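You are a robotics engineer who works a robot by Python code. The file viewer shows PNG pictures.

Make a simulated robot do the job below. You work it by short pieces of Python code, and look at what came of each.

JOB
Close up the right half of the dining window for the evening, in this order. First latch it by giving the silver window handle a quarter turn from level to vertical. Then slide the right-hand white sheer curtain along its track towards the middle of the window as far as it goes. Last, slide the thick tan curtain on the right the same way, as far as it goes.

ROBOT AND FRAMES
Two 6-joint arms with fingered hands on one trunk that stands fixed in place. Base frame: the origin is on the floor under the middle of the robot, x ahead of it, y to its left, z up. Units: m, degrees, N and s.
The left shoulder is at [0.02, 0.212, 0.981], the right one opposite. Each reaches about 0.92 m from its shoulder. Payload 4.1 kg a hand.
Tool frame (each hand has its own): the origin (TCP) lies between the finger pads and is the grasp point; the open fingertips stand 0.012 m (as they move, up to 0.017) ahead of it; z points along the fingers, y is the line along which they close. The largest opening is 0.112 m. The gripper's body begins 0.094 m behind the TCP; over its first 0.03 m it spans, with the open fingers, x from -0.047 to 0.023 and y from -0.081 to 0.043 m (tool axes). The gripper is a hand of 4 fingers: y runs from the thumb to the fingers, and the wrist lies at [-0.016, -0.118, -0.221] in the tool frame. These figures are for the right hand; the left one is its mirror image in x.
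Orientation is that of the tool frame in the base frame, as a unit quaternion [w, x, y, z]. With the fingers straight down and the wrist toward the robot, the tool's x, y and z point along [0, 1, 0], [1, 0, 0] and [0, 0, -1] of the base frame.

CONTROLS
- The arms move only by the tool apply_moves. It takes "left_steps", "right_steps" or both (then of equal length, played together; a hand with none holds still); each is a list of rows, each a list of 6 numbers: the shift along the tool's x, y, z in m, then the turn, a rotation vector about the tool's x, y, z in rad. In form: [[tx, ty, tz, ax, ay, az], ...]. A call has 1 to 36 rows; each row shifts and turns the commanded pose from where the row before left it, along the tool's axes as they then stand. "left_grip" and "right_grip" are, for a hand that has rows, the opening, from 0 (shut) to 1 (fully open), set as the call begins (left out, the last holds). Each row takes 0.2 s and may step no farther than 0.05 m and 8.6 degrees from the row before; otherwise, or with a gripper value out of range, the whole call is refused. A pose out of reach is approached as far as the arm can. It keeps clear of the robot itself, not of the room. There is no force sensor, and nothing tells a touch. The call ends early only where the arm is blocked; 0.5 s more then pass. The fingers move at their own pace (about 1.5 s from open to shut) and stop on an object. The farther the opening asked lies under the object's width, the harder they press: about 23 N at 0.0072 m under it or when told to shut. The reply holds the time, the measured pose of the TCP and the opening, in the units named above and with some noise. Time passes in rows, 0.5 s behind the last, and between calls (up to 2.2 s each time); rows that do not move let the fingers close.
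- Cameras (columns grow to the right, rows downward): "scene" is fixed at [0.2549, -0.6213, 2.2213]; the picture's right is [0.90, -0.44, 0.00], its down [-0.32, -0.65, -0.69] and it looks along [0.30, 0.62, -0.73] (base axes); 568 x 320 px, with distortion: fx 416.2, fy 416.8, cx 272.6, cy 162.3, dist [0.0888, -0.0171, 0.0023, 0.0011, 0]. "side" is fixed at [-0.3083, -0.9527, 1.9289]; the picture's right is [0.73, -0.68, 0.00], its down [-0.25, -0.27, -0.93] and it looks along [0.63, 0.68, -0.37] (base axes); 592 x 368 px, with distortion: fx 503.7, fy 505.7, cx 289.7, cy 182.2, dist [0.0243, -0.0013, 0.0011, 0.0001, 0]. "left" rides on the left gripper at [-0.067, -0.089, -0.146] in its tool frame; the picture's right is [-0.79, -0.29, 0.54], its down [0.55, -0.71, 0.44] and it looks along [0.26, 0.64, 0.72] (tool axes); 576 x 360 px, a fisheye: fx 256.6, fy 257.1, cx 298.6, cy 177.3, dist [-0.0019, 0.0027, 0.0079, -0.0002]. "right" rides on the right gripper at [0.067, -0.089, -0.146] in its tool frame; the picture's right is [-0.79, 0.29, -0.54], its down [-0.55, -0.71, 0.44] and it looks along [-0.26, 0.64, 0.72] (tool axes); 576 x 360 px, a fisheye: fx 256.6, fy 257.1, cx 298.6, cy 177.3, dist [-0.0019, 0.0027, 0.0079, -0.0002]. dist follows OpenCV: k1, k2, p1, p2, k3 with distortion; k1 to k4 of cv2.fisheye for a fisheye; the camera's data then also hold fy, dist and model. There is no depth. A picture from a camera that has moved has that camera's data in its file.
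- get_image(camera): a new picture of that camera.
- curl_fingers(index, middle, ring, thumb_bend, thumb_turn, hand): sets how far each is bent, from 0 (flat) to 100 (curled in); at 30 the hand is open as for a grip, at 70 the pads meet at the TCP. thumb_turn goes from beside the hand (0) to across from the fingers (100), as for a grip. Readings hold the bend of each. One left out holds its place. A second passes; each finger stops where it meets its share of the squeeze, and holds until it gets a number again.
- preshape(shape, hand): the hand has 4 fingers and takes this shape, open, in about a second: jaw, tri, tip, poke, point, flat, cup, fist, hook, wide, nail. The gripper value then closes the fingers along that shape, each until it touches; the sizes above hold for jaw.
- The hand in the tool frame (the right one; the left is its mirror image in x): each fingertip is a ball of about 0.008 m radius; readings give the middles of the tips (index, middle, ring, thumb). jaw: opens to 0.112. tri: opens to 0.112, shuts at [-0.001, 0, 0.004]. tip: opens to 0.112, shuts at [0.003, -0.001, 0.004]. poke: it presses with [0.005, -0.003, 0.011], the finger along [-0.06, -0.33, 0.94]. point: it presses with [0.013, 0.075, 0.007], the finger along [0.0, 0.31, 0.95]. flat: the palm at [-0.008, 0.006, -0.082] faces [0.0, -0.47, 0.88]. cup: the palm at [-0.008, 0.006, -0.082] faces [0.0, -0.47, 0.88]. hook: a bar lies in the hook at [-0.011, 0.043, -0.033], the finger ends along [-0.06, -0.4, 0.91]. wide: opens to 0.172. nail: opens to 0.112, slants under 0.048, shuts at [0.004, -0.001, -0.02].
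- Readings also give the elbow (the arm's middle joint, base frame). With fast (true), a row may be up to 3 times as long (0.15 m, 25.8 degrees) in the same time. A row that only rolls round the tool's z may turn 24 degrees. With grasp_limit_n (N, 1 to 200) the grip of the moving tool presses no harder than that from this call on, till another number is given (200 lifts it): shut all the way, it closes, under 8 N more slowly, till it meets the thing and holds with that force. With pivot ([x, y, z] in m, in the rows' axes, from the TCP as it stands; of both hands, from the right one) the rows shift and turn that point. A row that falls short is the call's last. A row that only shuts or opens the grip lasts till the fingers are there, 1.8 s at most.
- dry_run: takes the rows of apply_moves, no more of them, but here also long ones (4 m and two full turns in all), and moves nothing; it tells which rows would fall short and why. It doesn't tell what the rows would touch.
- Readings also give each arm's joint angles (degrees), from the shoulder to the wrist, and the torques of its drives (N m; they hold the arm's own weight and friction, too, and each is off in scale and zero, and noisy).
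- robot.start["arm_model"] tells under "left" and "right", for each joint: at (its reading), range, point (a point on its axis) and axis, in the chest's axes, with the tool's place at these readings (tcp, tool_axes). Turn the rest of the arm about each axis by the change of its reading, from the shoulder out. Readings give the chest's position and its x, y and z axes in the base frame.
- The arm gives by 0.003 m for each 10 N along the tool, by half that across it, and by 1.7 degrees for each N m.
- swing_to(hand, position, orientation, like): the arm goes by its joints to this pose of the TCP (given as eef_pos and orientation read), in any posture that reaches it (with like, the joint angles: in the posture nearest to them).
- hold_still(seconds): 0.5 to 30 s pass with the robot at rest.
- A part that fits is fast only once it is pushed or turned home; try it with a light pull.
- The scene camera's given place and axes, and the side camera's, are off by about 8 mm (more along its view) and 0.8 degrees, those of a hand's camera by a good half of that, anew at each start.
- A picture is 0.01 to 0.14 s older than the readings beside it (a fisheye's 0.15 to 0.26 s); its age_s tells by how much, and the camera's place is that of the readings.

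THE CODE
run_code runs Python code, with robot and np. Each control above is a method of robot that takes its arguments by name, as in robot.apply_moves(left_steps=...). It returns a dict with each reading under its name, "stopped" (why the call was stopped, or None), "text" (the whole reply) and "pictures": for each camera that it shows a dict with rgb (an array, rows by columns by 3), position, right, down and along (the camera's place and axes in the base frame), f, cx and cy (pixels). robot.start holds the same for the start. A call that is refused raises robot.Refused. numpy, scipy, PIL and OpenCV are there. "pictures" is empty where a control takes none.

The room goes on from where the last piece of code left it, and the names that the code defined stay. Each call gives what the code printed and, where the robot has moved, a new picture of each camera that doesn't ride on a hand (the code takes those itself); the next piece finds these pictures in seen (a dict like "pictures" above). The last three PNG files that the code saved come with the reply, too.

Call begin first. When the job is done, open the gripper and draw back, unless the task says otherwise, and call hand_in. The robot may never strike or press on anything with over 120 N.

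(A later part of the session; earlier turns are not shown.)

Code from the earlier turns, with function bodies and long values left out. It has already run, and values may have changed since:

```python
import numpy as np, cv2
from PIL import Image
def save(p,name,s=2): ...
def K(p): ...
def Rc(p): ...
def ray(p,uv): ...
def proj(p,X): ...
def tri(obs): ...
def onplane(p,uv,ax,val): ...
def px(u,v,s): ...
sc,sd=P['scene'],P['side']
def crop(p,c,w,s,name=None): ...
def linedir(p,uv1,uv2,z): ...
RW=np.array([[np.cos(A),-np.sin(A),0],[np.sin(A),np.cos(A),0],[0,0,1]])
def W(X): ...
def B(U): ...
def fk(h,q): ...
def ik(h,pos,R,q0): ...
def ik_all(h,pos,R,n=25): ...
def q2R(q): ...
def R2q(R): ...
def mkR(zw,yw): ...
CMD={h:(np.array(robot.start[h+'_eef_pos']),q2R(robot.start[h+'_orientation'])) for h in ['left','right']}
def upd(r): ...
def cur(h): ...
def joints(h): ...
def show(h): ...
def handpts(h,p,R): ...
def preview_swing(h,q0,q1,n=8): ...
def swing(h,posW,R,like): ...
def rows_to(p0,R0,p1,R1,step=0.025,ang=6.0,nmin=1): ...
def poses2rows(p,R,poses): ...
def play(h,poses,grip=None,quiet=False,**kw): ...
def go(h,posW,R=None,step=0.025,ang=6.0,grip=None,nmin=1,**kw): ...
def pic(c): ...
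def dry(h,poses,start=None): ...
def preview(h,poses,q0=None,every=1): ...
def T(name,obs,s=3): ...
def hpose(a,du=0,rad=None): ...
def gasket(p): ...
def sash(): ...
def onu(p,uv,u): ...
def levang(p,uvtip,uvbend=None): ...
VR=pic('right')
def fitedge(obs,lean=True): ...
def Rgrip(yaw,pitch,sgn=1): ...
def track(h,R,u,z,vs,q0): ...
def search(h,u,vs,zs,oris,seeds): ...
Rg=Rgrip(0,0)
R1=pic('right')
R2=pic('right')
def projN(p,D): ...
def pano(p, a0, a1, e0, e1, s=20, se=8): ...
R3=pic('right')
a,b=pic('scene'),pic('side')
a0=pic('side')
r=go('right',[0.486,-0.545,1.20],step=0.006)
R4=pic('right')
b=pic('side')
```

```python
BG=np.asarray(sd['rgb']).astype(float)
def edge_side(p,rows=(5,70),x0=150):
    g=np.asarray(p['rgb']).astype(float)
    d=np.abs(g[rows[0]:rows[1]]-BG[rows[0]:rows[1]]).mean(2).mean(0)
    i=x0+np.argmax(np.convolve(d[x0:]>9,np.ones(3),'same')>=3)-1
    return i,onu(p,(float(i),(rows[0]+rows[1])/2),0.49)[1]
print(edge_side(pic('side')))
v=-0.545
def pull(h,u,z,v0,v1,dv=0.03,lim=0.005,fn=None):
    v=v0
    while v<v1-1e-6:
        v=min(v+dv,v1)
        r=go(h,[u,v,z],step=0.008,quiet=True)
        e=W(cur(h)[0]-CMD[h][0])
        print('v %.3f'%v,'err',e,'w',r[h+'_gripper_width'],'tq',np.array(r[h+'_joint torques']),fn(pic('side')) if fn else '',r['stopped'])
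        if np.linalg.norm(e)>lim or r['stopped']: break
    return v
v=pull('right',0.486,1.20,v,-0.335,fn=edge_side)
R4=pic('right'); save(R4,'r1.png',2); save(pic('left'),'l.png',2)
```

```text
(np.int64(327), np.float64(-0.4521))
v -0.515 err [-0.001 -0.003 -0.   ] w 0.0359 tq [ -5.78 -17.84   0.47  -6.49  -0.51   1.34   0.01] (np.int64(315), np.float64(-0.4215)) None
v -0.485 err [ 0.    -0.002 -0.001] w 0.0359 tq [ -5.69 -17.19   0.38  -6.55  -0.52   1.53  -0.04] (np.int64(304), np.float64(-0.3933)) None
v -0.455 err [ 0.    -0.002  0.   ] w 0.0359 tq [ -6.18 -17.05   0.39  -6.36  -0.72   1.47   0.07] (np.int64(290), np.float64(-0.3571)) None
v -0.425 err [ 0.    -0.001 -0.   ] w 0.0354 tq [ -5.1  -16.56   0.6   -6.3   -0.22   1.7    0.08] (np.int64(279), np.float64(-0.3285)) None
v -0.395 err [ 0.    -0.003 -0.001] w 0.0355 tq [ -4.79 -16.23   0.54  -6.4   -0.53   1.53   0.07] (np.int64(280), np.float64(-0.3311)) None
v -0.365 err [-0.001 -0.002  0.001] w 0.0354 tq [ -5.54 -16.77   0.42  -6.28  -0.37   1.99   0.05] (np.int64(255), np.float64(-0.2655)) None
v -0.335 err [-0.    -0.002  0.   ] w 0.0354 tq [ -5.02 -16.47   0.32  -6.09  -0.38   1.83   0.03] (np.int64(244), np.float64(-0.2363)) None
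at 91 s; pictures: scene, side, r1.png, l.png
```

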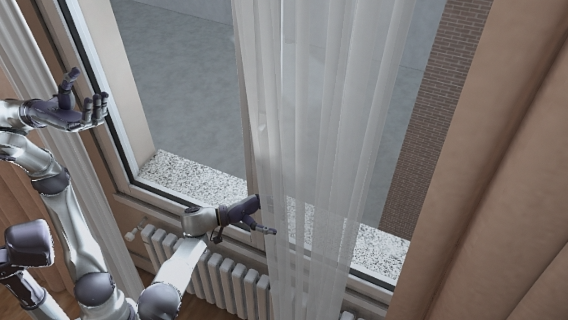

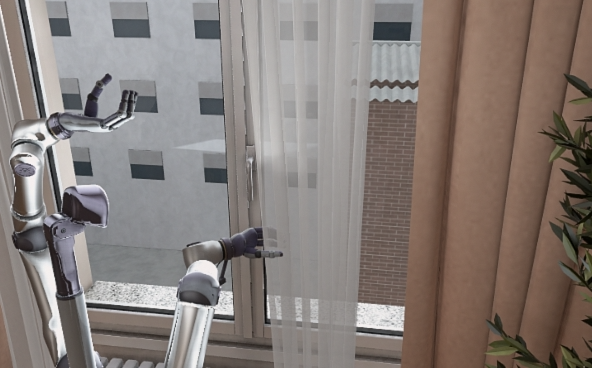

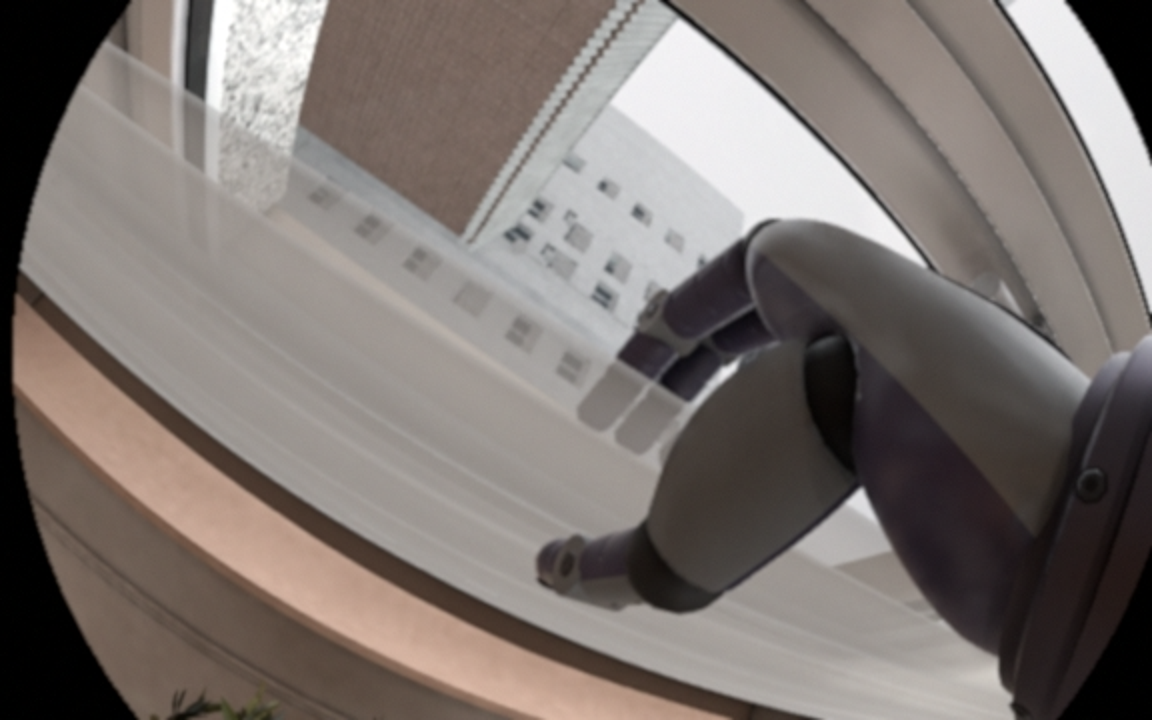

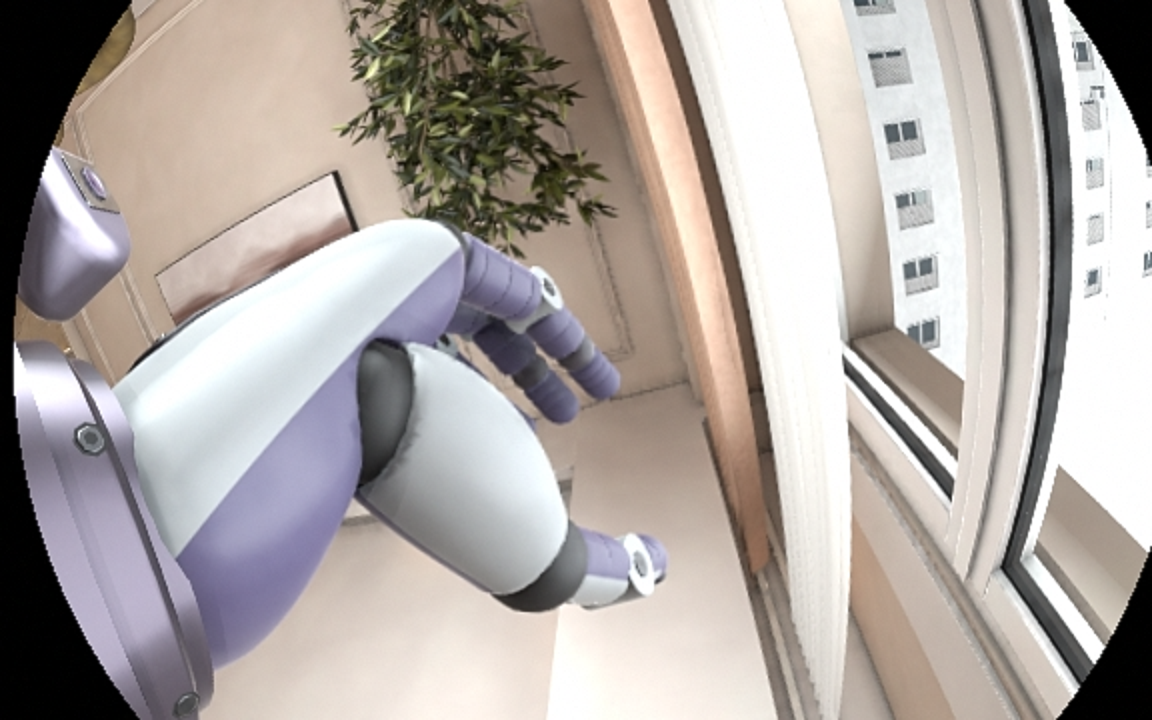

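```python
v=pull('right',0.486,1.20,v,-0.215,dv=0.02,lim=0.0045,fn=edge_side)
R4=pic('right'); save(R4,'r1.png',2); save(pic('left'),'l.png',2); show('right')
```

```text
v -0.315 err [-0.    -0.002 -0.001] w 0.0357 tq [ -4.24 -15.69   0.39  -5.48  -0.01   1.61   0.11] (np.int64(241), np.float64(-0.2283)) None
v -0.295 err [ 0.001 -0.002 -0.   ] w 0.0354 tq [ -4.98 -16.8    0.34  -6.27  -0.68   1.75   0.01] (np.int64(232), np.float64(-0.2042)) None
v -0.275 err [-0.    -0.002 -0.001] w 0.0353 tq [ -4.99 -16.5    0.32  -6.22  -0.69   1.54   0.05] (np.int64(224), np.float64(-0.1827)) None
v -0.255 err [ 0.    -0.002 -0.001] w 0.0353 tq [ -4.7  -17.17   0.25  -6.12  -0.56   1.79   0.03] (np.int64(214), np.float64(-0.1558)) None
v -0.235 err [ 0.001 -0.002  0.001] w 0.0353 tq [ -5.23 -17.72   0.41  -5.93  -0.63   1.92   0.03] (np.int64(206), np.float64(-0.1341)) None
v -0.215 err [ 0.001 -0.    -0.001] w 0.0353 tq [ -4.46 -17.26   0.51  -6.23  -0.65   1.75  -0.01] (np.int64(200), np.float64(-0.1178)) None
right W [ 0.487 -0.215  1.199] z [ 0.005 -1.    -0.006] y [1.    0.005 0.002] w 0.0353 q [ -60.5   49.2    0.    89.3 -105.3   82.9   30.9] tq [ -4.46 -17.26   0.51  -6.23  -0.65   1.75  -0.01] err [ 0.001 -0.    -0.001] stopped None t 96.9
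at 97 s; pictures: scene, side, r1.png, l.png
```

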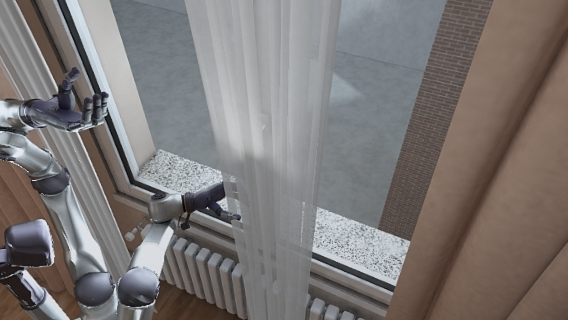

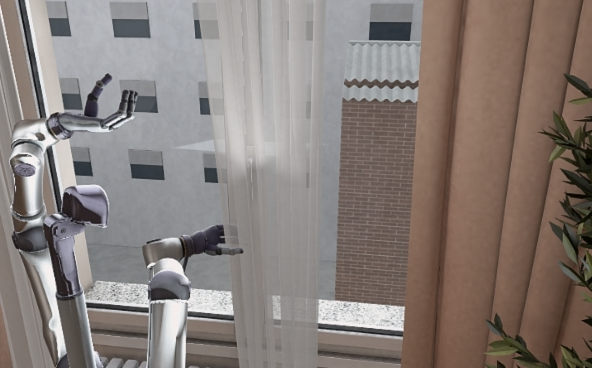

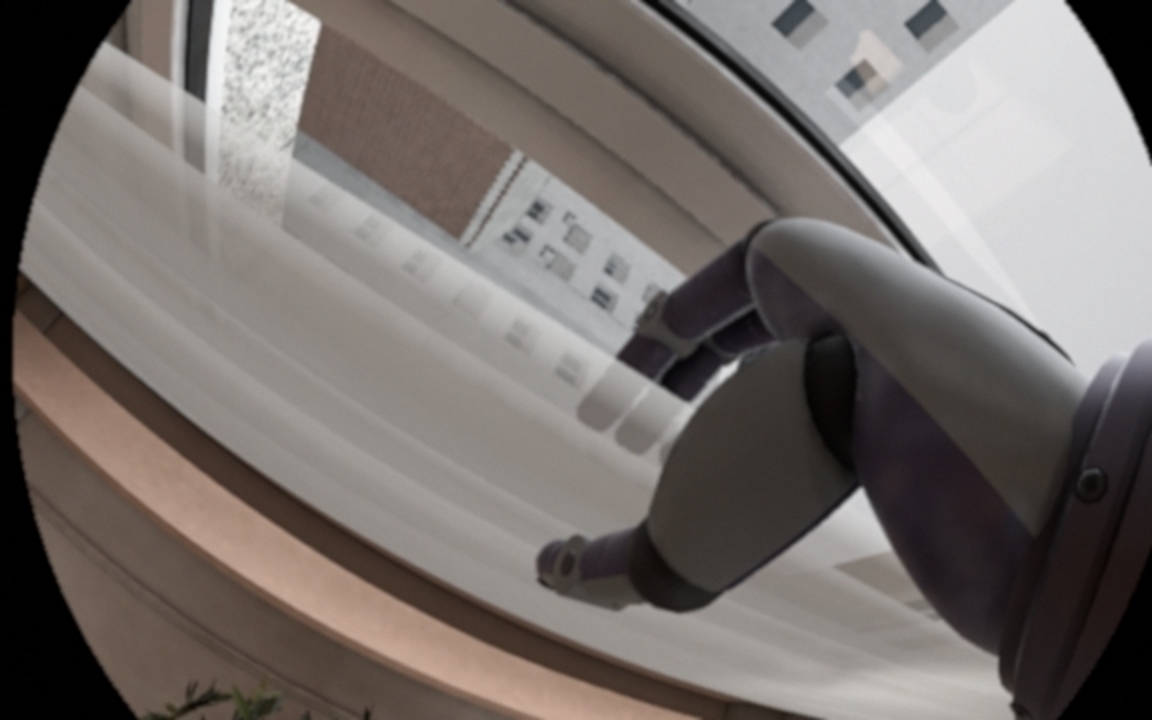

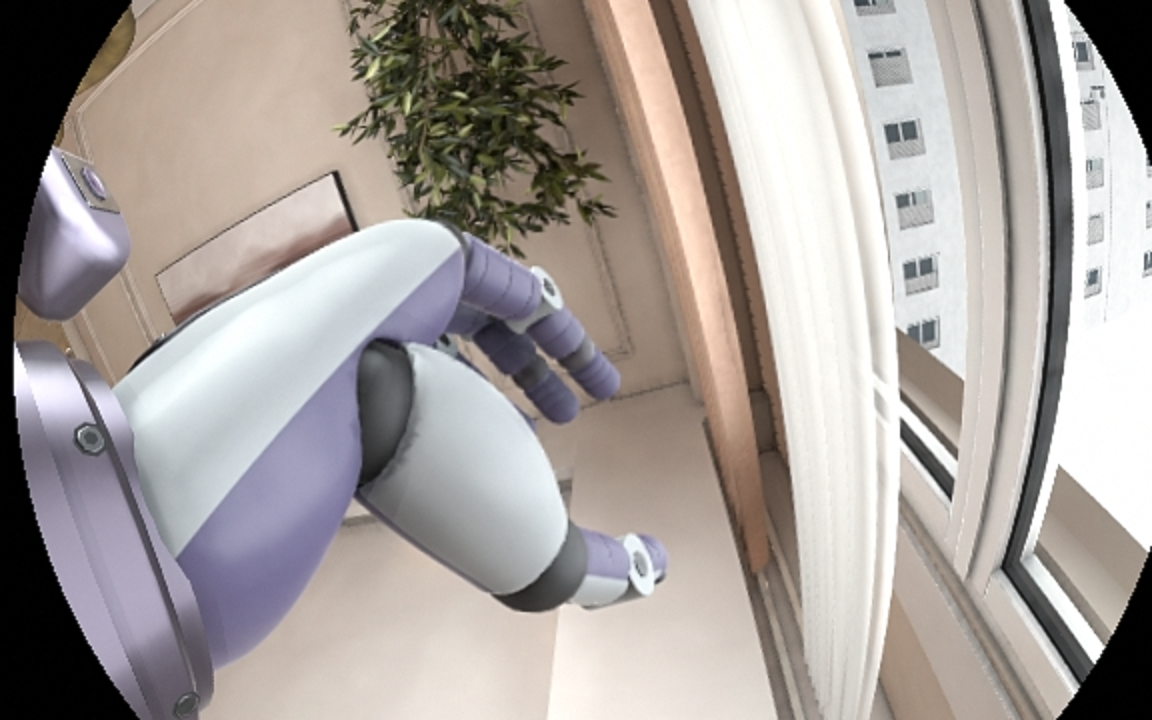

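```python
print(dry('right',rows_to(*CMD['right'],B([0.486,0.0,1.20]),Rg,step=0.02)))
v=pull('right',0.486,1.20,v,-0.095,dv=0.02,lim=0.0045,fn=edge_side)
R4=pic('right'); save(R4,'r1.png',2); show('right')
```

```text
every row is in reach
right fingertips at the last pose, as now bent (base frame): [[0.396, 0.311, 1.191], [0.396, 0.311, 1.21], [0.394, 0.314, 1.229], [0.348, 0.275, 1.199]]
v -0.195 err [-0.    -0.002 -0.   ] w 0.0353 tq [ -4.57 -17.88   0.54  -5.49  -0.57   1.84   0.1 ] (np.int64(193), np.float64(-0.0987)) None
v -0.175 err [ 0.001 -0.001 -0.001] w 0.0354 tq [ -4.94 -17.98   0.36  -5.94  -0.42   2.1    0.01] (np.int64(194), np.float64(-0.1014)) None
v -0.155 err [-0.002 -0.01  -0.001] w 0.0322 tq [-13.8  -14.53   0.57  -6.36  -2.64  -0.59   0.13] (np.int64(194), np.float64(-0.1014)) None
right W [ 0.484 -0.165  1.2  ] z [ 0.    -1.    -0.003] y [1.    0.    0.002] w 0.0322 q [ -65.5   53.4    0.    83.4 -101.3   86.    28.2] tq [-13.8  -14.53   0.57  -6.36  -2.64  -0.59   0.13] err [-0.002 -0.01  -0.001] stopped None t 100.1
at 100 s; pictures: scene, side, r1.png
```

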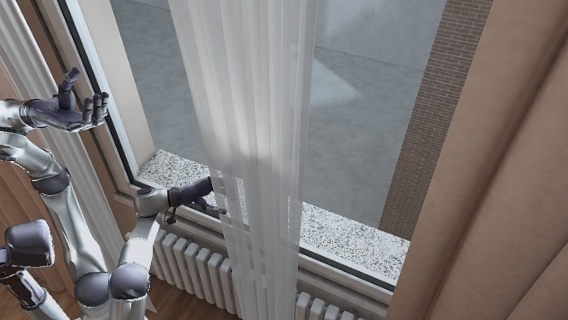

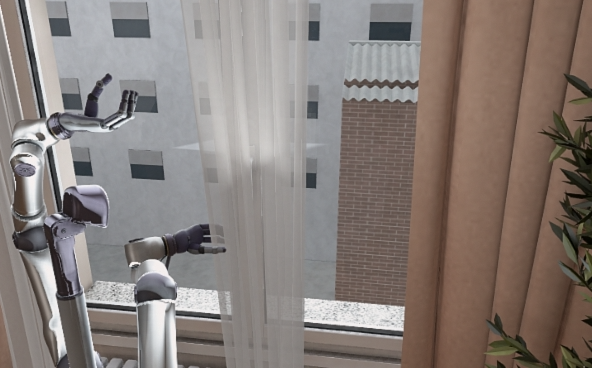

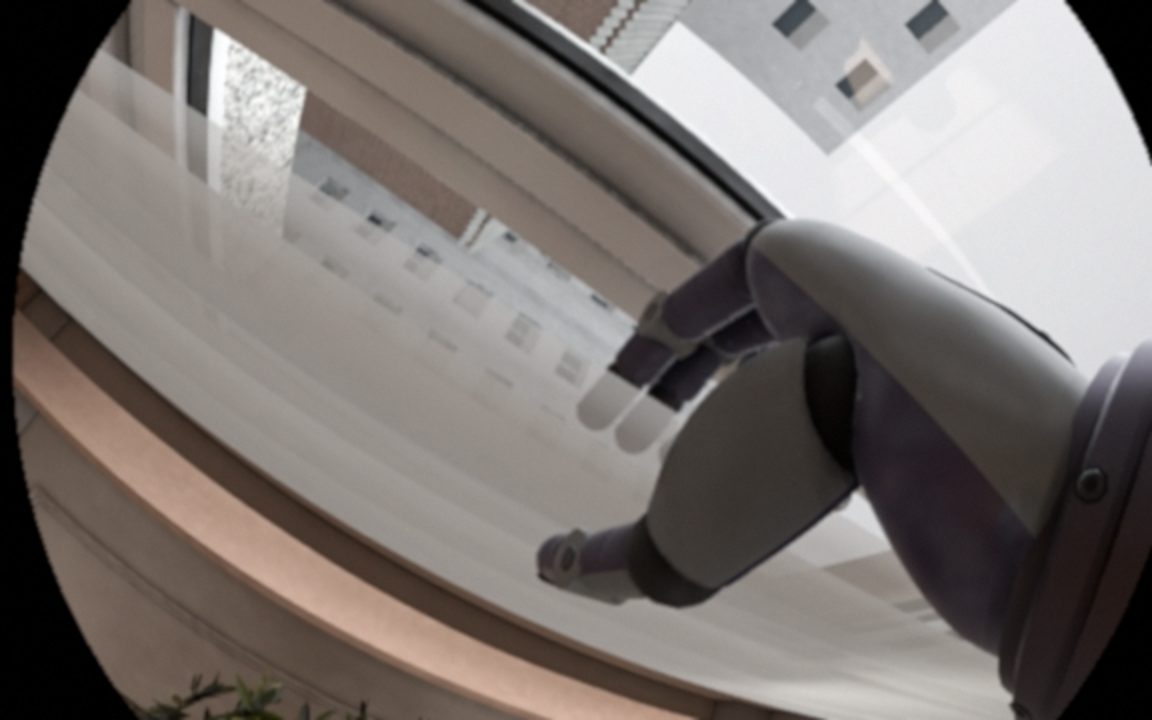

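```python
SA=pic('side'); SAc=pic('scene')
go('right',[0.486,-0.161,1.20],step=0.004)
play('right',[CMD['right']]*6,grip=0.9)
go('right',[0.480,-0.085,1.20],step=0.012)
SB=pic('side'); SBc=pic('scene')
def shift(a,b,box):
    x0,y0,x1,y1=box
    ga=np.asarray(a['rgb']).astype(float).mean(2)[y0:y1].mean(0); gb=np.asarray(b['rgb']).astype(float).mean(2)[y0:y1].mean(0)
    xs=np.arange(x0,x1); best=min((np.std(ga[xs]-np.interp(xs+s,np.arange(len(gb)),gb)),s) for s in np.arange(-12,12,0.1))
    return round(best[1],1),round(best[0],2)
print(shift(SAc,SBc,(160,20,330,50)),shift(SA,SB,(180,45,320,70)))
R4=pic('right'); save(R4,'r1.png',2)
```

```text
right W [ 0.485 -0.166  1.199] z [ 0.    -1.    -0.003] y [1.    0.    0.002] w 0.032 q [ -65.4   53.2    0.    83.8 -101.6   85.9   28.4] tq [ -8.79 -16.9    0.49  -6.36  -1.73   0.43   0.08] err [-0.001 -0.005 -0.001] stopped None t 100.8
right W [ 0.485 -0.161  1.199] z [ 0.005 -1.     0.003] y [1.    0.005 0.006] w 0.0992 q [ -65.9   53.7    0.    83.1 -101.3   86.4   28.3] tq [ -2.59 -18.37   0.34  -6.38  -1.11   0.72   0.02] err [-0.001  0.    -0.001] stopped None t 103.5
right W [ 0.478 -0.085  1.199] z [ 0.004 -1.     0.004] y [1.    0.004 0.005] w 0.0992 q [-72.8  60.8   0.   71.6 -96.3  90.6  23.2] tq [ -1.46 -20.18   0.5   -6.17  -1.3    0.49   0.06] err [-0.002  0.    -0.001] stopped None t 105.4
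(np.float64(-0.0), np.float64(0.26)) (np.float64(-0.0), np.float64(0.2))
at 105 s; pictures: scene, side, r1.png
```

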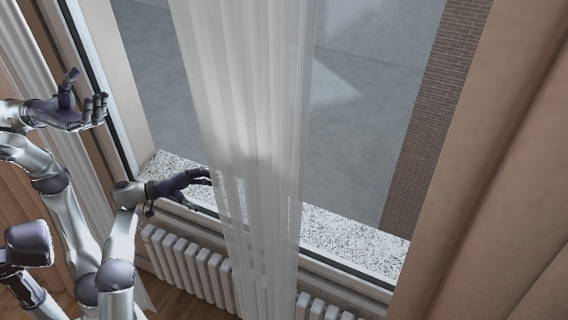

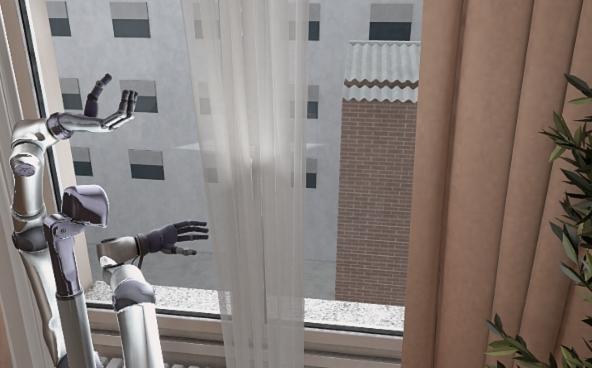

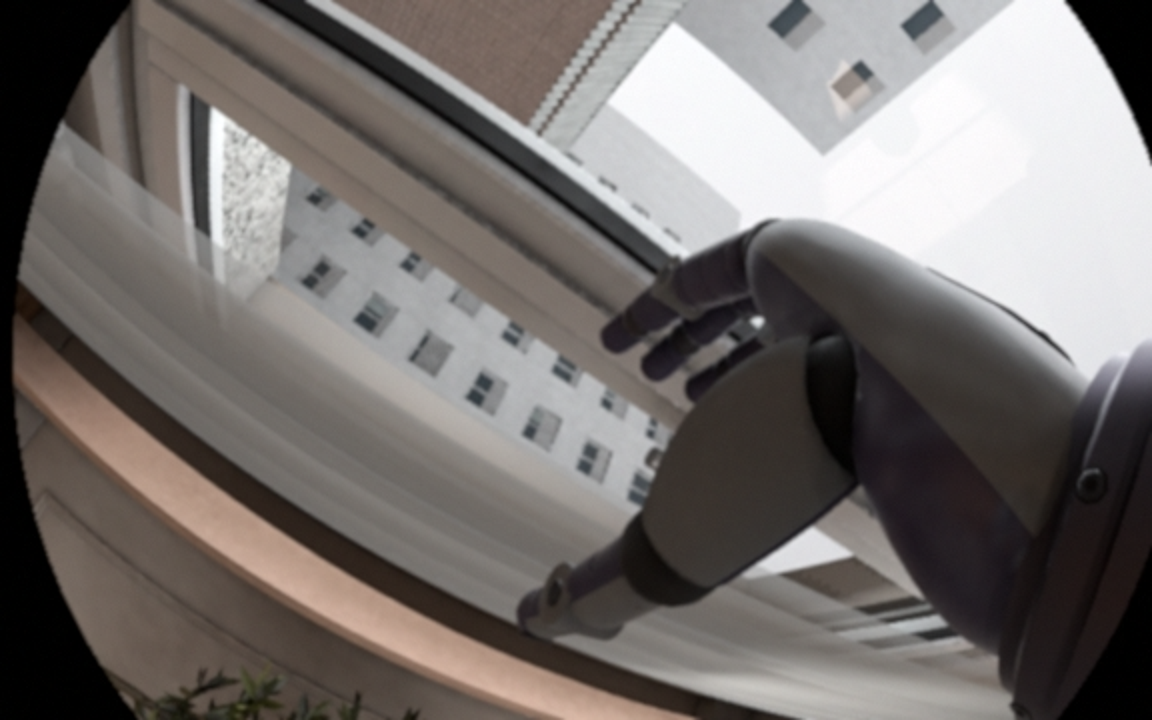

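```python
def path(h,wps,step=0.025,ang=6):
    p,R=CMD[h];out=[]
    for w,R1 in wps:
        out+=rows_to(p,R,B(w),R1,step,ang);p,R=B(w),R1
    return out
ps=path('right',[([0.42,-0.08,1.20],Rgrip(12,0)),([0.345,-0.11,1.21],Rgrip(22,0)),([0.33,-0.35,1.25],Rgrip(22,-10)),([0.32,-0.56,1.25],Rgrip(25,-15))])
preview('right',ps,every=2); print(len(ps),dry('right',ps))
```

```text
0 tcp [ 0.46  -0.083  1.2  ] q [-74.  55.   0.  83. -97.  88.  28.] e 0.000 elb [ 0.097 -0.054  1.262] wr [0.327 0.129 1.216] umax 0.53 v -0.10 0.06
2 tcp [ 0.42 -0.08  1.2 ] q [ -77.   44.    0.  101. -100.   84.   36.] e 0.000 elb [ 0.047 -0.079  1.302] wr [0.258 0.112 1.216] umax 0.49 v -0.10 0.04
4 tcp [ 0.383 -0.095  1.205] q [ -77.   35.    0.  115. -103.   82.   41.] e 0.000 elb [ 0.005 -0.111  1.328] wr [0.205 0.082 1.222] umax 0.45 v -0.12 0.02
6 tcp [ 0.345 -0.11   1.21 ] q [ -78.   27.    0.  126. -106.   79.   44.] e 0.000 elb [-0.038 -0.144  1.345] wr [0.152 0.051 1.226] umax 0.41 v -0.15 -0.01
8 tcp [ 0.342 -0.158  1.218] q [ -73.   21.    0.  129. -109.   75.   43.] e 0.000 elb [-0.057 -0.182  1.35 ] wr [0.15  0.002 1.242] umax 0.41 v -0.19 -0.05
10 tcp [ 0.339 -0.206  1.226] q [ -67.   15.    0.  131. -112.   69.   41.] e 0.000 elb [-0.079 -0.215  1.351] wr [ 0.147 -0.047  1.258] umax 0.41 v -0.24 -0.10
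12 tcp [ 0.336 -0.254  1.234] q [ -60.   10.    0.  132. -115.   63.   39.] e 0.000 elb [-0.103 -0.242  1.349] wr [ 0.145 -0.096  1.274] umax 0.41 v -0.29 -0.15
14 tcp [ 0.333 -0.302  1.242] q [ -52.    6.    0.  131. -118.   55.   37.] e 0.000 elb [-0.125 -0.261  1.345] wr [ 0.142 -0.145  1.289] umax 0.40 v -0.34 -0.19
16 tcp [ 0.33 -0.35  1.25] q [ -44.    3.    0.  128. -120.   46.   35.] e 0.000 elb [-0.144 -0.274  1.342] wr [ 0.14  -0.195  1.305] umax 0.40 v -0.39 -0.24
18 tcp [ 0.328 -0.397  1.25 ] q [ -35.    1.    0.  126. -126.   37.   36.] e 0.000 elb [-0.156 -0.281  1.338] wr [ 0.136 -0.245  1.309] umax 0.40 v -0.43 -0.29
20 tcp [ 0.326 -0.443  1.25 ] q [ -25.    0.    0.  123. -134.   27.   39.] e 0.000 elb [-0.162 -0.287  1.336] wr [ 0.133 -0.295  1.313] umax 0.40 v -0.48 -0.33
22 tcp [ 0.323 -0.49   1.25 ] q [ -16.    1.    0.  117. -144.   16.   46.] e 0.000 elb [-0.16  -0.293  1.334] wr [ 0.129 -0.345  1.317] umax 0.40 v -0.53 -0.38
24 tcp [ 0.321 -0.537  1.25 ] q [  -7.    3.    0.  107. -164.    5.   63.] e 0.002 elb [-0.151 -0.305  1.331] wr [ 0.128 -0.393  1.323] umax 0.39 v -0.57 -0.43
25 tcp [ 0.32 -0.56  1.25] q [  -5.    4.    0.  103. -164.    1.   62.] e 0.007 elb [-0.143 -0.312  1.329] wr [ 0.131 -0.414  1.329] umax 0.39 v -0.60 -0.45
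26 right hand would fall short: row 26 (row 26: joint 4 at its end (1 is at the shoulder); short by 0.024 m and 1.0 degrees; no clear posture reaches the last pose from here; it does with the tool turned by [-3.0, 2.0, -14.0] degrees about the base axes)
right fingertips at the last pose, as now bent (base frame): [[0.624, -0.187, 1.238], [0.63, -0.189, 1.259], [0.633, -0.19, 1.282], [0.575, -0.292, 1.248]]
at 105 s; pictures: scene, side
```

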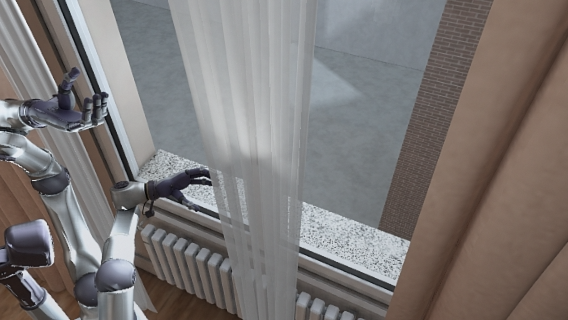

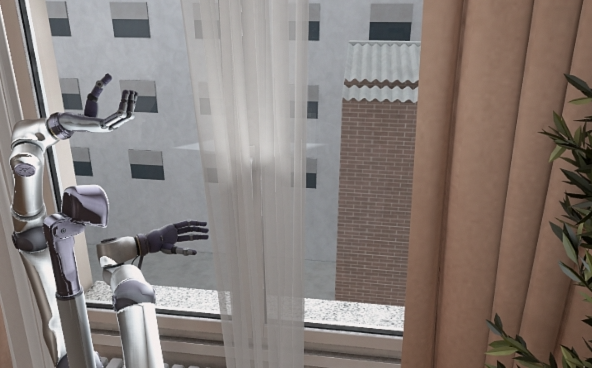

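```python
vs=np.arange(-0.75,-0.10,0.04)
def tr2(u,z,yaw,pitch,q0=[-45,10,0,110,-90,45,10]):
    R=Rgrip(yaw,pitch)
    Q,E=track('right',R,u,z,vs[::-1],q0); Q=Q[::-1];E=E[::-1]
    print(z,yaw,pitch,'bad',vs[E>1e-3],Q[0].round(0),Q[len(Q)//2].round(0),Q[-1].round(0),'min|j6| %.0f'%np.abs(Q[:,5]).min(),'maxstep %.0f'%np.abs(np.diff(Q,axis=0)).max())
for z in [1.0,1.1,1.2]:
    for yaw in [15,30,45]:
        for pitch in [-30,-45,-60]:
            tr2(0.41,z,yaw,pitch)
```

```text
1.0 15 -30 bad [-0.75 -0.71 -0.67 -0.63 -0.59] [   9.   43.    0.   71. -164.   -1.   69.] [ -20.   29.    0.  126. -147.   44.   73.] [ -69.   43.    0.  122. -100.   63.   71.] min|j6| 1 maxstep 11
1.0 15 -45 bad [] [ -1.  47.   0.  54.  -8.  25. -73.] [ -19.   26.    0.  120. -132.   26.   66.] [-66.  38.   0. 120. -94.  50.  69.] min|j6| 3 maxstep 68
1.0 15 -60 bad [-0.75] [  1.  62.   0.  13.  -0.  60. -73.] [-21.  25.   0. 113. -88.  15.  33.] [-62.  34.   0. 118. -84.  37.  64.] min|j6| 13 maxstep 24
1.0 30 -30 bad [-0.63 -0.59 -0.55 -0.51 -0.47 -0.43 -0.39] [ 10.  41.   0.  80. -85. -17. -18.] [ -15.   25.    0.  123. -164.   30.   76.] [ -62.   37.    0.  131. -122.   55.   76.] min|j6| 1 maxstep 124
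1.0 30 -45 bad [-0.55 -0.51 -0.47 -0.43] [  15.   50.    0.   49. -149.  -39.   55.] [ -12.   24.    0.  114. -164.    7.   82.] [ -59.   32.    0.  127. -113.   38.   72.] min|j6| 2 maxstep 131
1.0 30 -60 bad [-0.75 -0.71] [  3.  62.   0.  10.  11.  66. -90.] [-24.  26.   0. 104. -24.  14. -41.] [-56.  30.   0. 123. -96.  24.  60.] min|j6| 7 maxstep 35
1.0 45 -30 bad [-0.51 -0.47 -0.43 -0.39 -0.35 -0.31 -0.27 -0.23] [  18.   47.    0.   64. -117.  -39.    6.] [ -14.   24.    0.  117. -164.   13.   67.] [ -53.   32.    0.  135. -147.   46.   81.] min|j6| 1 maxstep 116
1.0 45 -45 bad [-0.75 -0.35 -0.31 -0.27 -0.23] [   8.   63.    0.    8.   24.   69. -115.] [ -21.   24.    0.  102.   24.   10. -109.] [ -50.   28.    0.  129. -139.   25.   78.] min|j6| 0 maxstep 163
1.0 45 -60 bad [-0.75 -0.71 -0.67] [  17.   62.    0.   19. -153.  -68.   61.] [  -6.   27.    0.  101. -147.  -26.   60.] [ -49.   28.    0.  124. -108.   10.   56.] min|j6| 2 maxstep 53
1.1 15 -30 bad [] [ -3.  38.   0.  70. -47.   9. -43.] [ -27.   20.    0.  119. -125.   36.   52.] [-72.  36.   0. 112. -89.  63.  52.] min|j6| 2 maxstep 77
1.1 15 -45 bad [] [ -4.  56.   0.  15.  -8.  55. -75.] [-29.  20.   0. 111. -91.  26.  29.] [-70.  32.   0. 108. -76.  53.  47.] min|j6| 18 maxstep 36
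1.1 15 -60 bad [-0.75 -0.71] [ -3.  55.   0.  14.  -3.  61. -69.] [-31.  23.   0.  95. -43.  31. -10.] [-67.  30.   0. 103. -60.  46.  38.] min|j6| 31 maxstep 30
1.1 30 -30 bad [-0.59 -0.55 -0.51 -0.47] [  11.   40.    0.   63. -133.  -26.   33.] [ -17.   17.    0.  116. -157.   15.   69.] [ -67.   28.    0.  122. -104.   49.   55.] min|j6| 0 maxstep 145
1.1 30 -45 bad [-0.75] [  0.  56.   0.  11.   9.  62. -94.] [-25.  17.   0. 111. -76.  12.   2.] [-65.  26.   0. 116. -85.  38.  43.] min|j6| 12 maxstep 26
1.1 30 -60 bad [-0.75 -0.71 -0.67] [ -0.  55.   0.  11.   8.  67. -86.] [-28.  23.   0.  87. -15.  34. -48.] [-64.  26.   0. 107. -56.  34.  22.] min|j6| 28 maxstep 21
1.1 45 -30 bad [-0.75 -0.43 -0.39 -0.35 -0.31] [   6.   57.    0.    7.   28.   66. -121.] [-26.  16.   0. 108.   5.  -0. -95.] [ -58.   22.    0.  128. -125.   34.   60.] min|j6| 0 maxstep 169
1.1 45 -45 bad [-0.75 -0.71] [   4.   56.    0.    8.   21.   69. -110.] [-26.  19.   0.  95.   1.  22. -83.] [-59.  21.   0. 121. -93.  22.  38.] min|j6| 7 maxstep 37
1.1 45 -60 bad [-0.75 -0.71 -0.67 -0.63] [   2.   55.    0.    9.   16.   73. -100.] [-24.  26.   0.  76.   6.  46. -78.] [-61.  24.   0. 106. -37.  26.  -8.] min|j6| 26 maxstep 20
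1.2 15 -30 bad [] [ -8.  45.   0.  31. -18.  39. -73.] [-35.  17.   0. 106. -95.  36.  22.] [-74.  33.   0.  97. -78.  67.  32.] min|j6| 19 maxstep 25
1.2 15 -45 bad [-0.75 -0.71] [ -8.  50.   0.  16. -12.  54. -72.] [-37.  20.   0.  91. -59.  38.  -5.] [-73.  32.   0.  89. -63.  63.  26.] min|j6| 37 maxstep 26
1.2 15 -60 bad [-0.75 -0.71 -0.67 -0.63 -0.59] [ -7.  49.   0.  15.  -7.  60. -67.] [-35.  25.   0.  70. -30.  52. -24.] [-69.  31.   0.  80. -47.  61.  18.] min|j6| 51 maxstep 24
1.2 30 -30 bad [-0.75] [  -3.   50.    0.   11.    7.   56. -100.] [-29.  13.   0. 109. -95.  16.  12.] [-71.  25.   0. 108. -85.  50.  30.] min|j6| 11 maxstep 29
1.2 30 -45 bad [-0.75 -0.71 -0.67] [ -4.  50.   0.  12.   5.  60. -91.] [-34.  18.   0.  88. -34.  33. -37.] [-70.  25.   0.  97. -62.  48.  16.] min|j6| 32 maxstep 21
1.2 30 -60 bad [-0.75 -0.71 -0.67 -0.63 -0.59] [ -4.  49.   0.  12.   5.  65. -83.] [-32.  26.   0.  63. -13.  55. -50.] [-67.  27.   0.  84. -38.  51.   1.] min|j6| 48 maxstep 29
1.2 45 -30 bad [-0.75 -0.71] [   2.   51.    0.    8.   23.   64. -116.] [-30.  12.   0.  98. -18.  14. -70.] [-65.  18.   0. 115. -92.  33.  27.] min|j6| 7 maxstep 35
1.2 45 -45 bad [-0.75 -0.71 -0.67 -0.63] [   0.   50.    0.    9.   17.   67. -105.] [-30.  19.   0.  77.  -4.  40. -76.] [-67.  20.   0. 101. -53.  35.  -2.] min|j6| 30 maxstep 21
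1.2 45 -60 bad [-0.75 -0.71 -0.67 -0.63 -0.59 -0.55 -0.51] [ -1.  49.   0.  10.  14.  71. -97.] [-27.  29.   0.  52.   2.  66. -72.] [-64.  25.   0.  82. -24.  47. -23.] min|j6| 47 maxstep 28
at 105 s; pictures: none, as the robot has not moved
```

```python
ps=path('right',[([0.42,-0.08,1.20],Rgrip(12,0)),([0.345,-0.11,1.21],Rgrip(20,0)),([0.33,-0.35,1.25],Rgrip(10,-5)),([0.33,-0.50,1.25],Rgrip(0,-10)),([0.34,-0.58,1.25],Rgrip(0,-10))])
preview('right',ps,every=4); t=dry('right',ps); print(len(ps),t)
if t.startswith('every'):
    play('right',ps,grip=1.0); upd(robot.hold_still(seconds=0.5)); T1=pic('right'); save(T1,'r1.png',2)
    go('right',[0.46,-0.62,1.25]); upd(robot.hold_still(seconds=0.5)); T2=pic('right'); save(T2,'r2.png',2)
    print(W(T1['position']),W(T2['position']))
    Image.fromarray(np.vstack([pano(T1,40,105,-30,30),pano(T2,40,105,-30,30)])).save('c.png')
    print(shift(SAc,pic('scene'),(160,20,330,50)))
```

```text
0 tcp [ 0.46  -0.083  1.2  ] q [-74.  55.   0.  83. -97.  88.  28.] e 0.000 elb [ 0.097 -0.054  1.262] wr [0.327 0.129 1.216] umax 0.53 v -0.10 0.06
4 tcp [ 0.383 -0.095  1.205] q [ -78.   36.    0.  114. -102.   83.   40.] e 0.000 elb [ 0.007 -0.108  1.327] wr [0.208 0.085 1.222] umax 0.45 v -0.12 0.02
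8 tcp [ 0.342 -0.158  1.218] q [ -74.   24.    0.  127. -106.   79.   42.] e 0.000 elb [-0.045 -0.169  1.348] wr [0.161 0.016 1.238] umax 0.41 v -0.19 -0.05
12 tcp [ 0.336 -0.254  1.234] q [ -62.   16.    0.  129. -111.   73.   39.] e 0.000 elb [-0.071 -0.222  1.35 ] wr [ 0.168 -0.069  1.262] umax 0.41 v -0.28 -0.13
16 tcp [ 0.33 -0.35  1.25] q [ -50.   10.    0.  127. -116.   65.   35.] e 0.000 elb [-0.096 -0.258  1.346] wr [ 0.175 -0.155  1.286] umax 0.40 v -0.37 -0.22
20 tcp [ 0.33  -0.436  1.25 ] q [ -38.   10.    0.  121. -117.   59.   33.] e 0.000 elb [-0.093 -0.278  1.341] wr [ 0.196 -0.228  1.296] umax 0.40 v -0.45 -0.29
24 tcp [ 0.333 -0.52   1.25 ] q [ -28.   13.    0.  113. -119.   52.   31.] e 0.000 elb [-0.081 -0.297  1.333] wr [ 0.214 -0.305  1.305] umax 0.40 v -0.54 -0.36
27 tcp [ 0.34 -0.58  1.25] q [ -20.   15.    0.  106. -123.   44.   31.] e 0.000 elb [-0.07  -0.316  1.325] wr [ 0.222 -0.365  1.305] umax 0.41 v -0.60 -0.42
28 every row is in reach
right fingertips at the last pose, as now bent (base frame): [[0.672, -0.206, 1.238], [0.675, -0.209, 1.26], [0.676, -0.21, 1.283], [0.582, -0.28, 1.249]]
right W [ 0.338 -0.579  1.251] z [ 0.002 -0.985 -0.174] y [1.    0.001 0.005] w 0.1071 q [ -19.7   14.6    0.   106.6 -123.4   44.    31.2] tq [ -3.27 -11.41   0.35  -6.66  -0.63   0.57   0.06] err [-0.002  0.001  0.001] stopped None t 111.5
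right W [ 0.459 -0.62   1.25 ] z [-0.001 -0.985 -0.173] y [ 1.    -0.002  0.003] w 0.1071 q [ -20.7   35.7    0.    75.6 -112.7   40.    17.4] tq [ -4.97 -16.63   0.33  -7.16  -0.76   0.21   0.04] err [-0.001  0.     0.   ] stopped None t 113.6
[ 0.25  -0.421  1.209] [ 0.371 -0.463  1.208]
(np.float64(-0.0), np.float64(0.33))
at 114 s; pictures: scene, side, r1.png, r2.png, c.png
```

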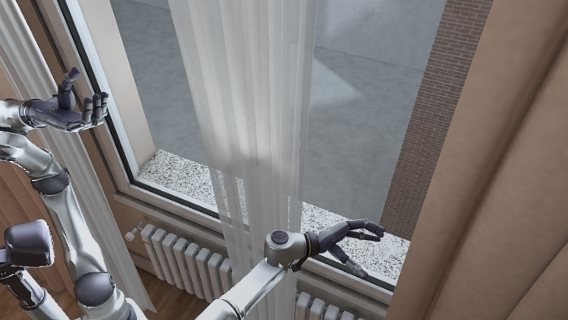

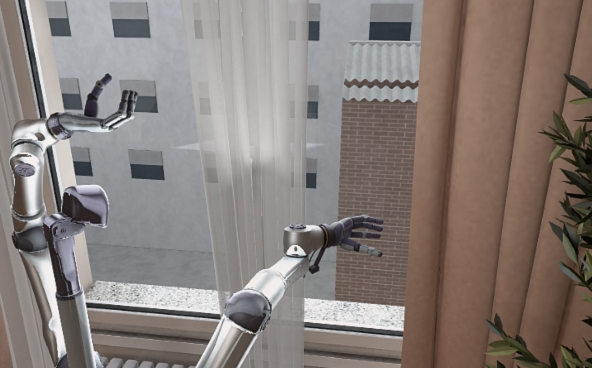

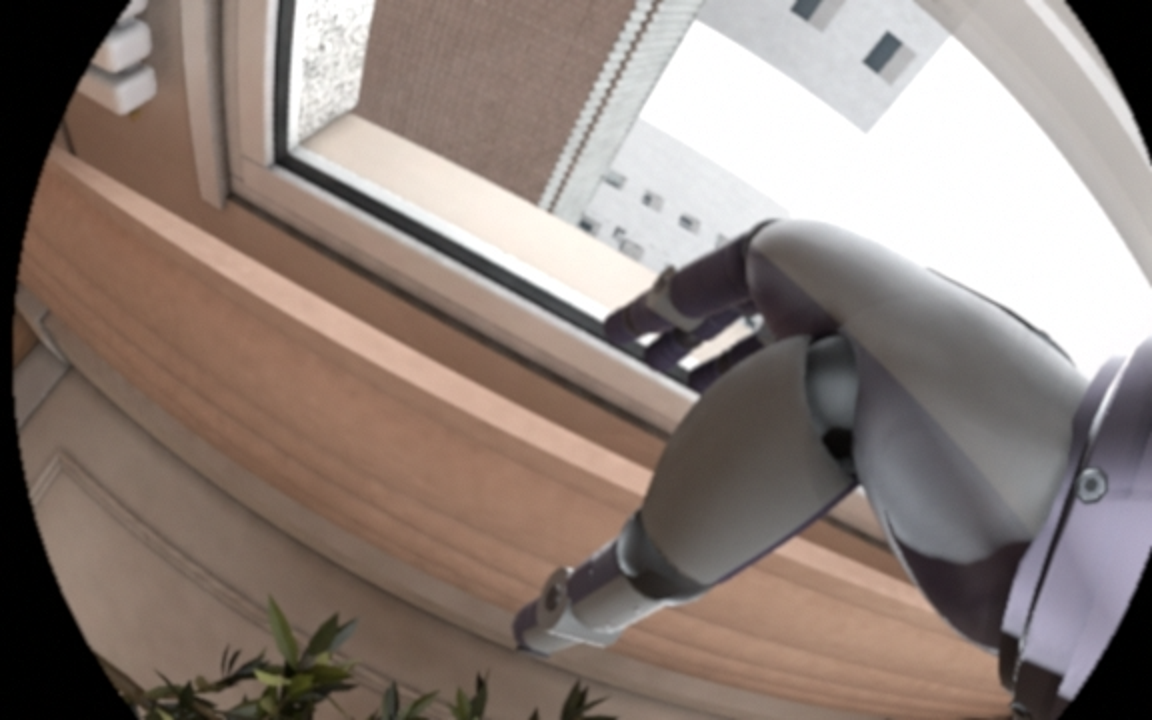

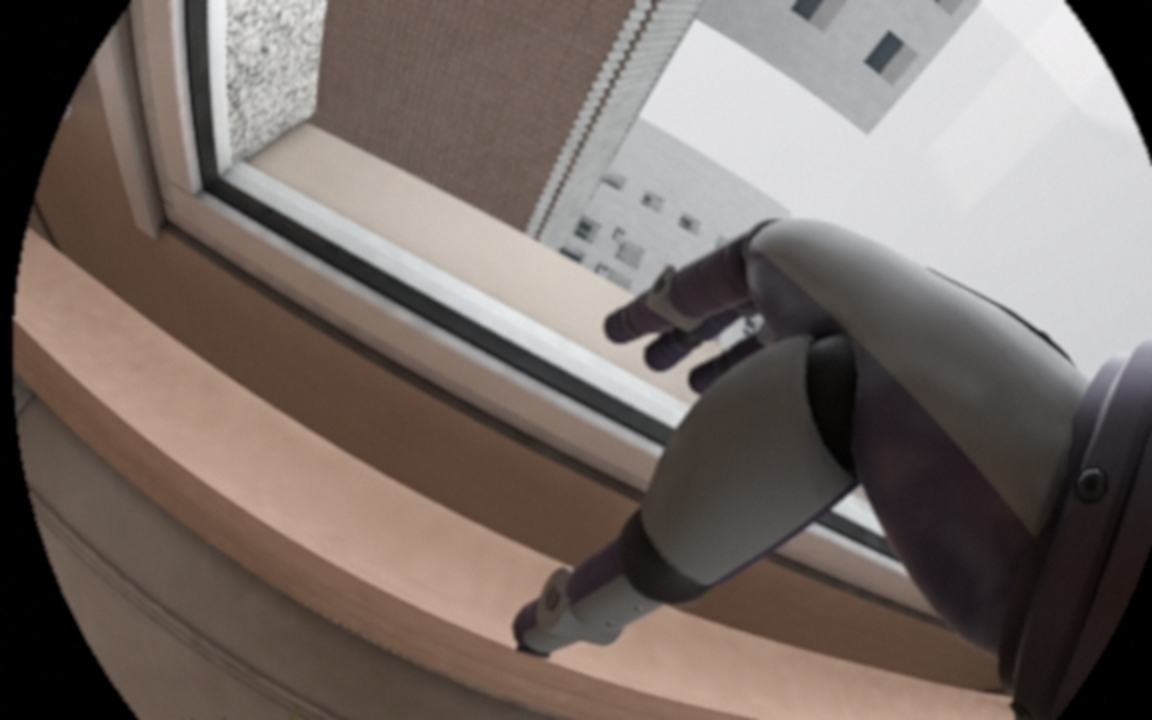

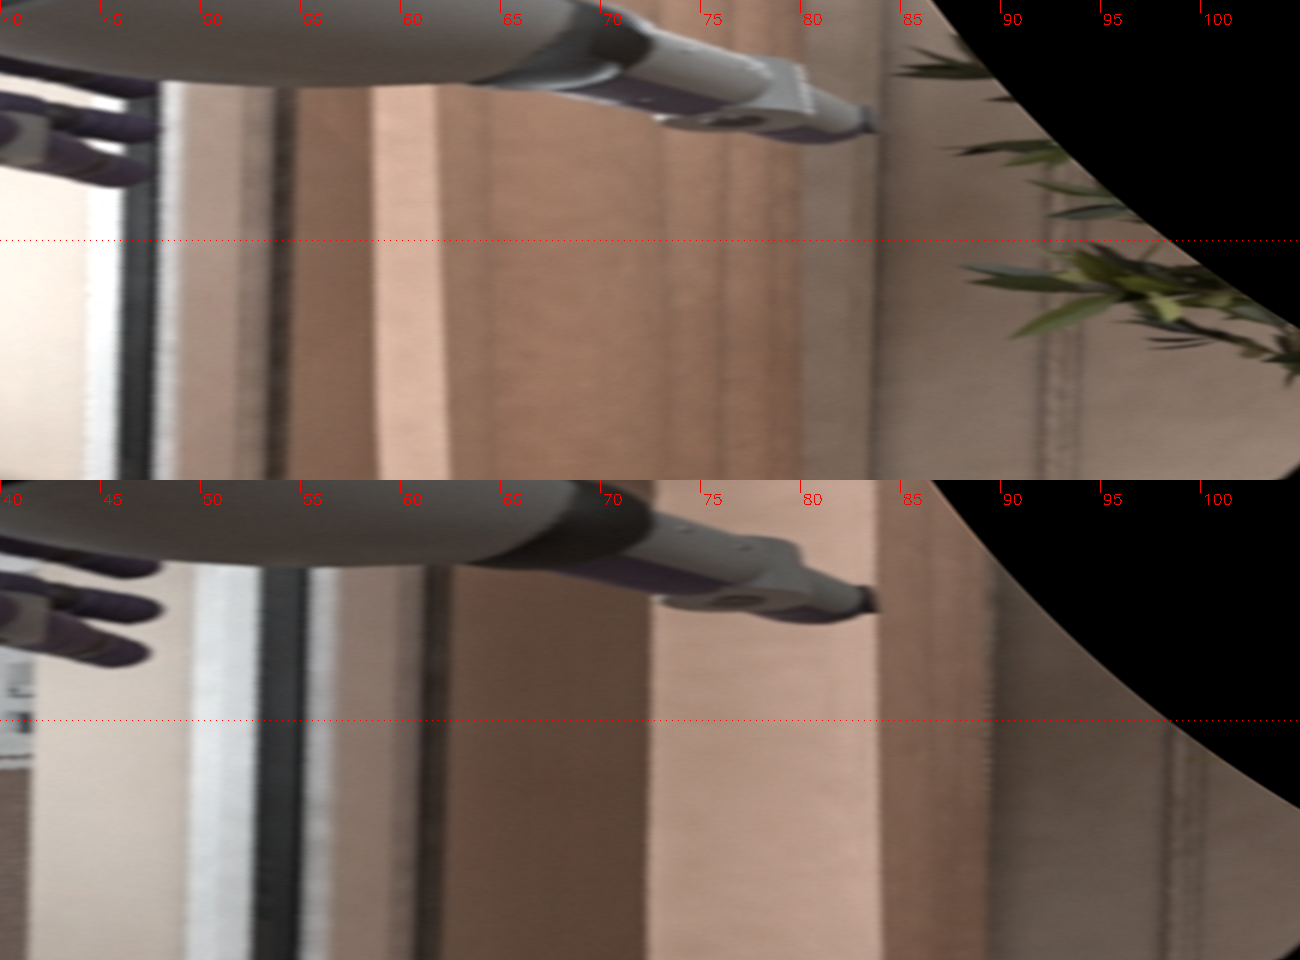

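```python
Rt=Rgrip(0,-10)
ps=path('right',[([0.415,-0.66,1.25],Rt)])+rows_to(B([0.415,-0.66,1.25]),Rt,B([0.415,-0.73,1.25]),Rt,step=0.008)
preview('right',ps,every=4); t=dry('right',ps); print(t)
play('right',ps)
TA=pic('side')
r=play('right',[CMD['right']]*8,grip=0.0,grasp_limit_n=14)
print(r['right_fingertips'],r['right_bend'])
T3=pic('right'); save(T3,'r1.png',2)
b=pic('side'); print(shift(TA,b,(410,20,520,60)))
Image.fromarray(np.hstack([crop(pic('scene'),(400,240),60,6),crop(b,(410,250),60,6)])).save('c.png')
```

```text
0 tcp [ 0.445 -0.633  1.25 ] q [ -19.   34.    0.   78. -114.   38.   18.] e 0.000 elb [ 0.041 -0.34   1.279] wr [ 0.327 -0.418  1.305] umax 0.52 v -0.65 -0.48
4 tcp [ 0.415 -0.676  1.25 ] q [ -13.   31.    0.   78. -117.   33.   20.] e 0.000 elb [ 0.02  -0.357  1.28 ] wr [ 0.297 -0.46   1.305] umax 0.48 v -0.69 -0.52
8 tcp [ 0.415 -0.707  1.25 ] q [ -11.   34.    0.   73. -115.   29.   16.] e 0.000 elb [ 0.029 -0.369  1.268] wr [ 0.297 -0.491  1.305] umax 0.48 v -0.72 -0.55
11 tcp [ 0.415 -0.73   1.25 ] q [  -9.   36.    0.   67. -112.   27.   12.] e 0.000 elb [ 0.037 -0.378  1.257] wr [ 0.297 -0.515  1.305] umax 0.48 v -0.75 -0.57
every row is in reach
right fingertips at the last pose, as now bent (base frame): [[0.829, -0.273, 1.238], [0.832, -0.276, 1.26], [0.833, -0.277, 1.284], [0.73, -0.353, 1.25]]
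STOPPED clock: 116.9
left_eef_pos: [0.2228, 0.2022, 1.7002]
left_orientation: [-0.264, 0.251, -0.185, 0.913]
left_gripper_width: 0.0569
left_shape: jaw
left_bend: [50.0, 50.0, 50.0, 51.0, 100.0]
left_fingertips: [[-0.0086, 0.0362, 0.0055], [0.0111, 0.0366, 0.0037], [0.0325, 0.0362, 0.001], [-0.0005, -0.0368, 0.0032]]
left_joint angles: [-92.7, -17.6, 0.0, 71.4, -66.5, 51.1, -123.6]
left_joint torques: [-0.38, 7.0, 0.24, -2.99, -0.83, -1.31, -0.1]
left_elbow: [0.0234, 0.4108, 1.3005]
right_eef_pos: [0.7679, -0.2765, 1.2485]
right_orientation: [0.6, 0.277, 0.709, -0.246]
right_gripper_width: 0.1029
right_shape: jaw
right_bend: [34.0, 29.0, 34.0, 35.0, 98.0]
right_fingertips: [[0.0121, 0.0588, 0.0043], [-0.0106, 0.0666, 0.0061], [-0.0332, 0.0589, -0.0001], [0.0001, -0.0598, 0.0031]]
right_joint angles: [-8.5, 31.6, 0.0, 75.1, -122.4, 20.2, 20.4]
right_joint torques: [-2.9, -17.8, 0.63, -7.36, 0.09, 0.66, 0.07]
right_elbow: [0.2404, -0.2818, 1.2733]
right joints allow a turn about the tool's z of: [0.0, 0.0]
chest position: [0.0002, -0.0005, 0.9812]
chest axes: [[1.0, -0.0011, -0.0003], [0.0011, 1.0, -0.0002], [0.0003, 0.0002, 1.0]]
stopped in row 12 (right hand): the arm was blocked; the commanded pose is now the measured one
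right W [ 0.426 -0.696  1.248] z [ 0.132 -0.979 -0.159] y [ 0.991  0.136 -0.016] w 0.1029 q [  -8.5   31.6    0.    75.1 -122.4   20.2   20.4] tq [ -2.9  -17.8    0.63  -7.36   0.09   0.66   0.07] err [0. 0. 0.] stopped stopped in row 12 (right hand): the arm was blocked; the commanded pose is now the measured one t 116.9
right W [ 0.426 -0.694  1.25 ] z [ 0.116 -0.98  -0.163] y [ 0.993  0.119 -0.015] w 0.0891 q [  -9.3   31.7    0.    75.3 -120.7   22.    19.3] tq [ -1.9  -18.4    0.33  -7.93   0.14   1.64  -0.05] err [-0.     0.002  0.001] stopped None t 118.9
[[0.0093, 0.0366, 0.0035], [-0.0104, 0.063, 0.0045], [-0.0322, 0.0528, 0.0006], [-0.0014, -0.0554, 0.003]] [49.0, 30.0, 38.0, 37.0, 98.0]
(np.float64(-0.1), np.float64(1.25))
at 119 s; pictures: scene, side, r1.png, c.png
```

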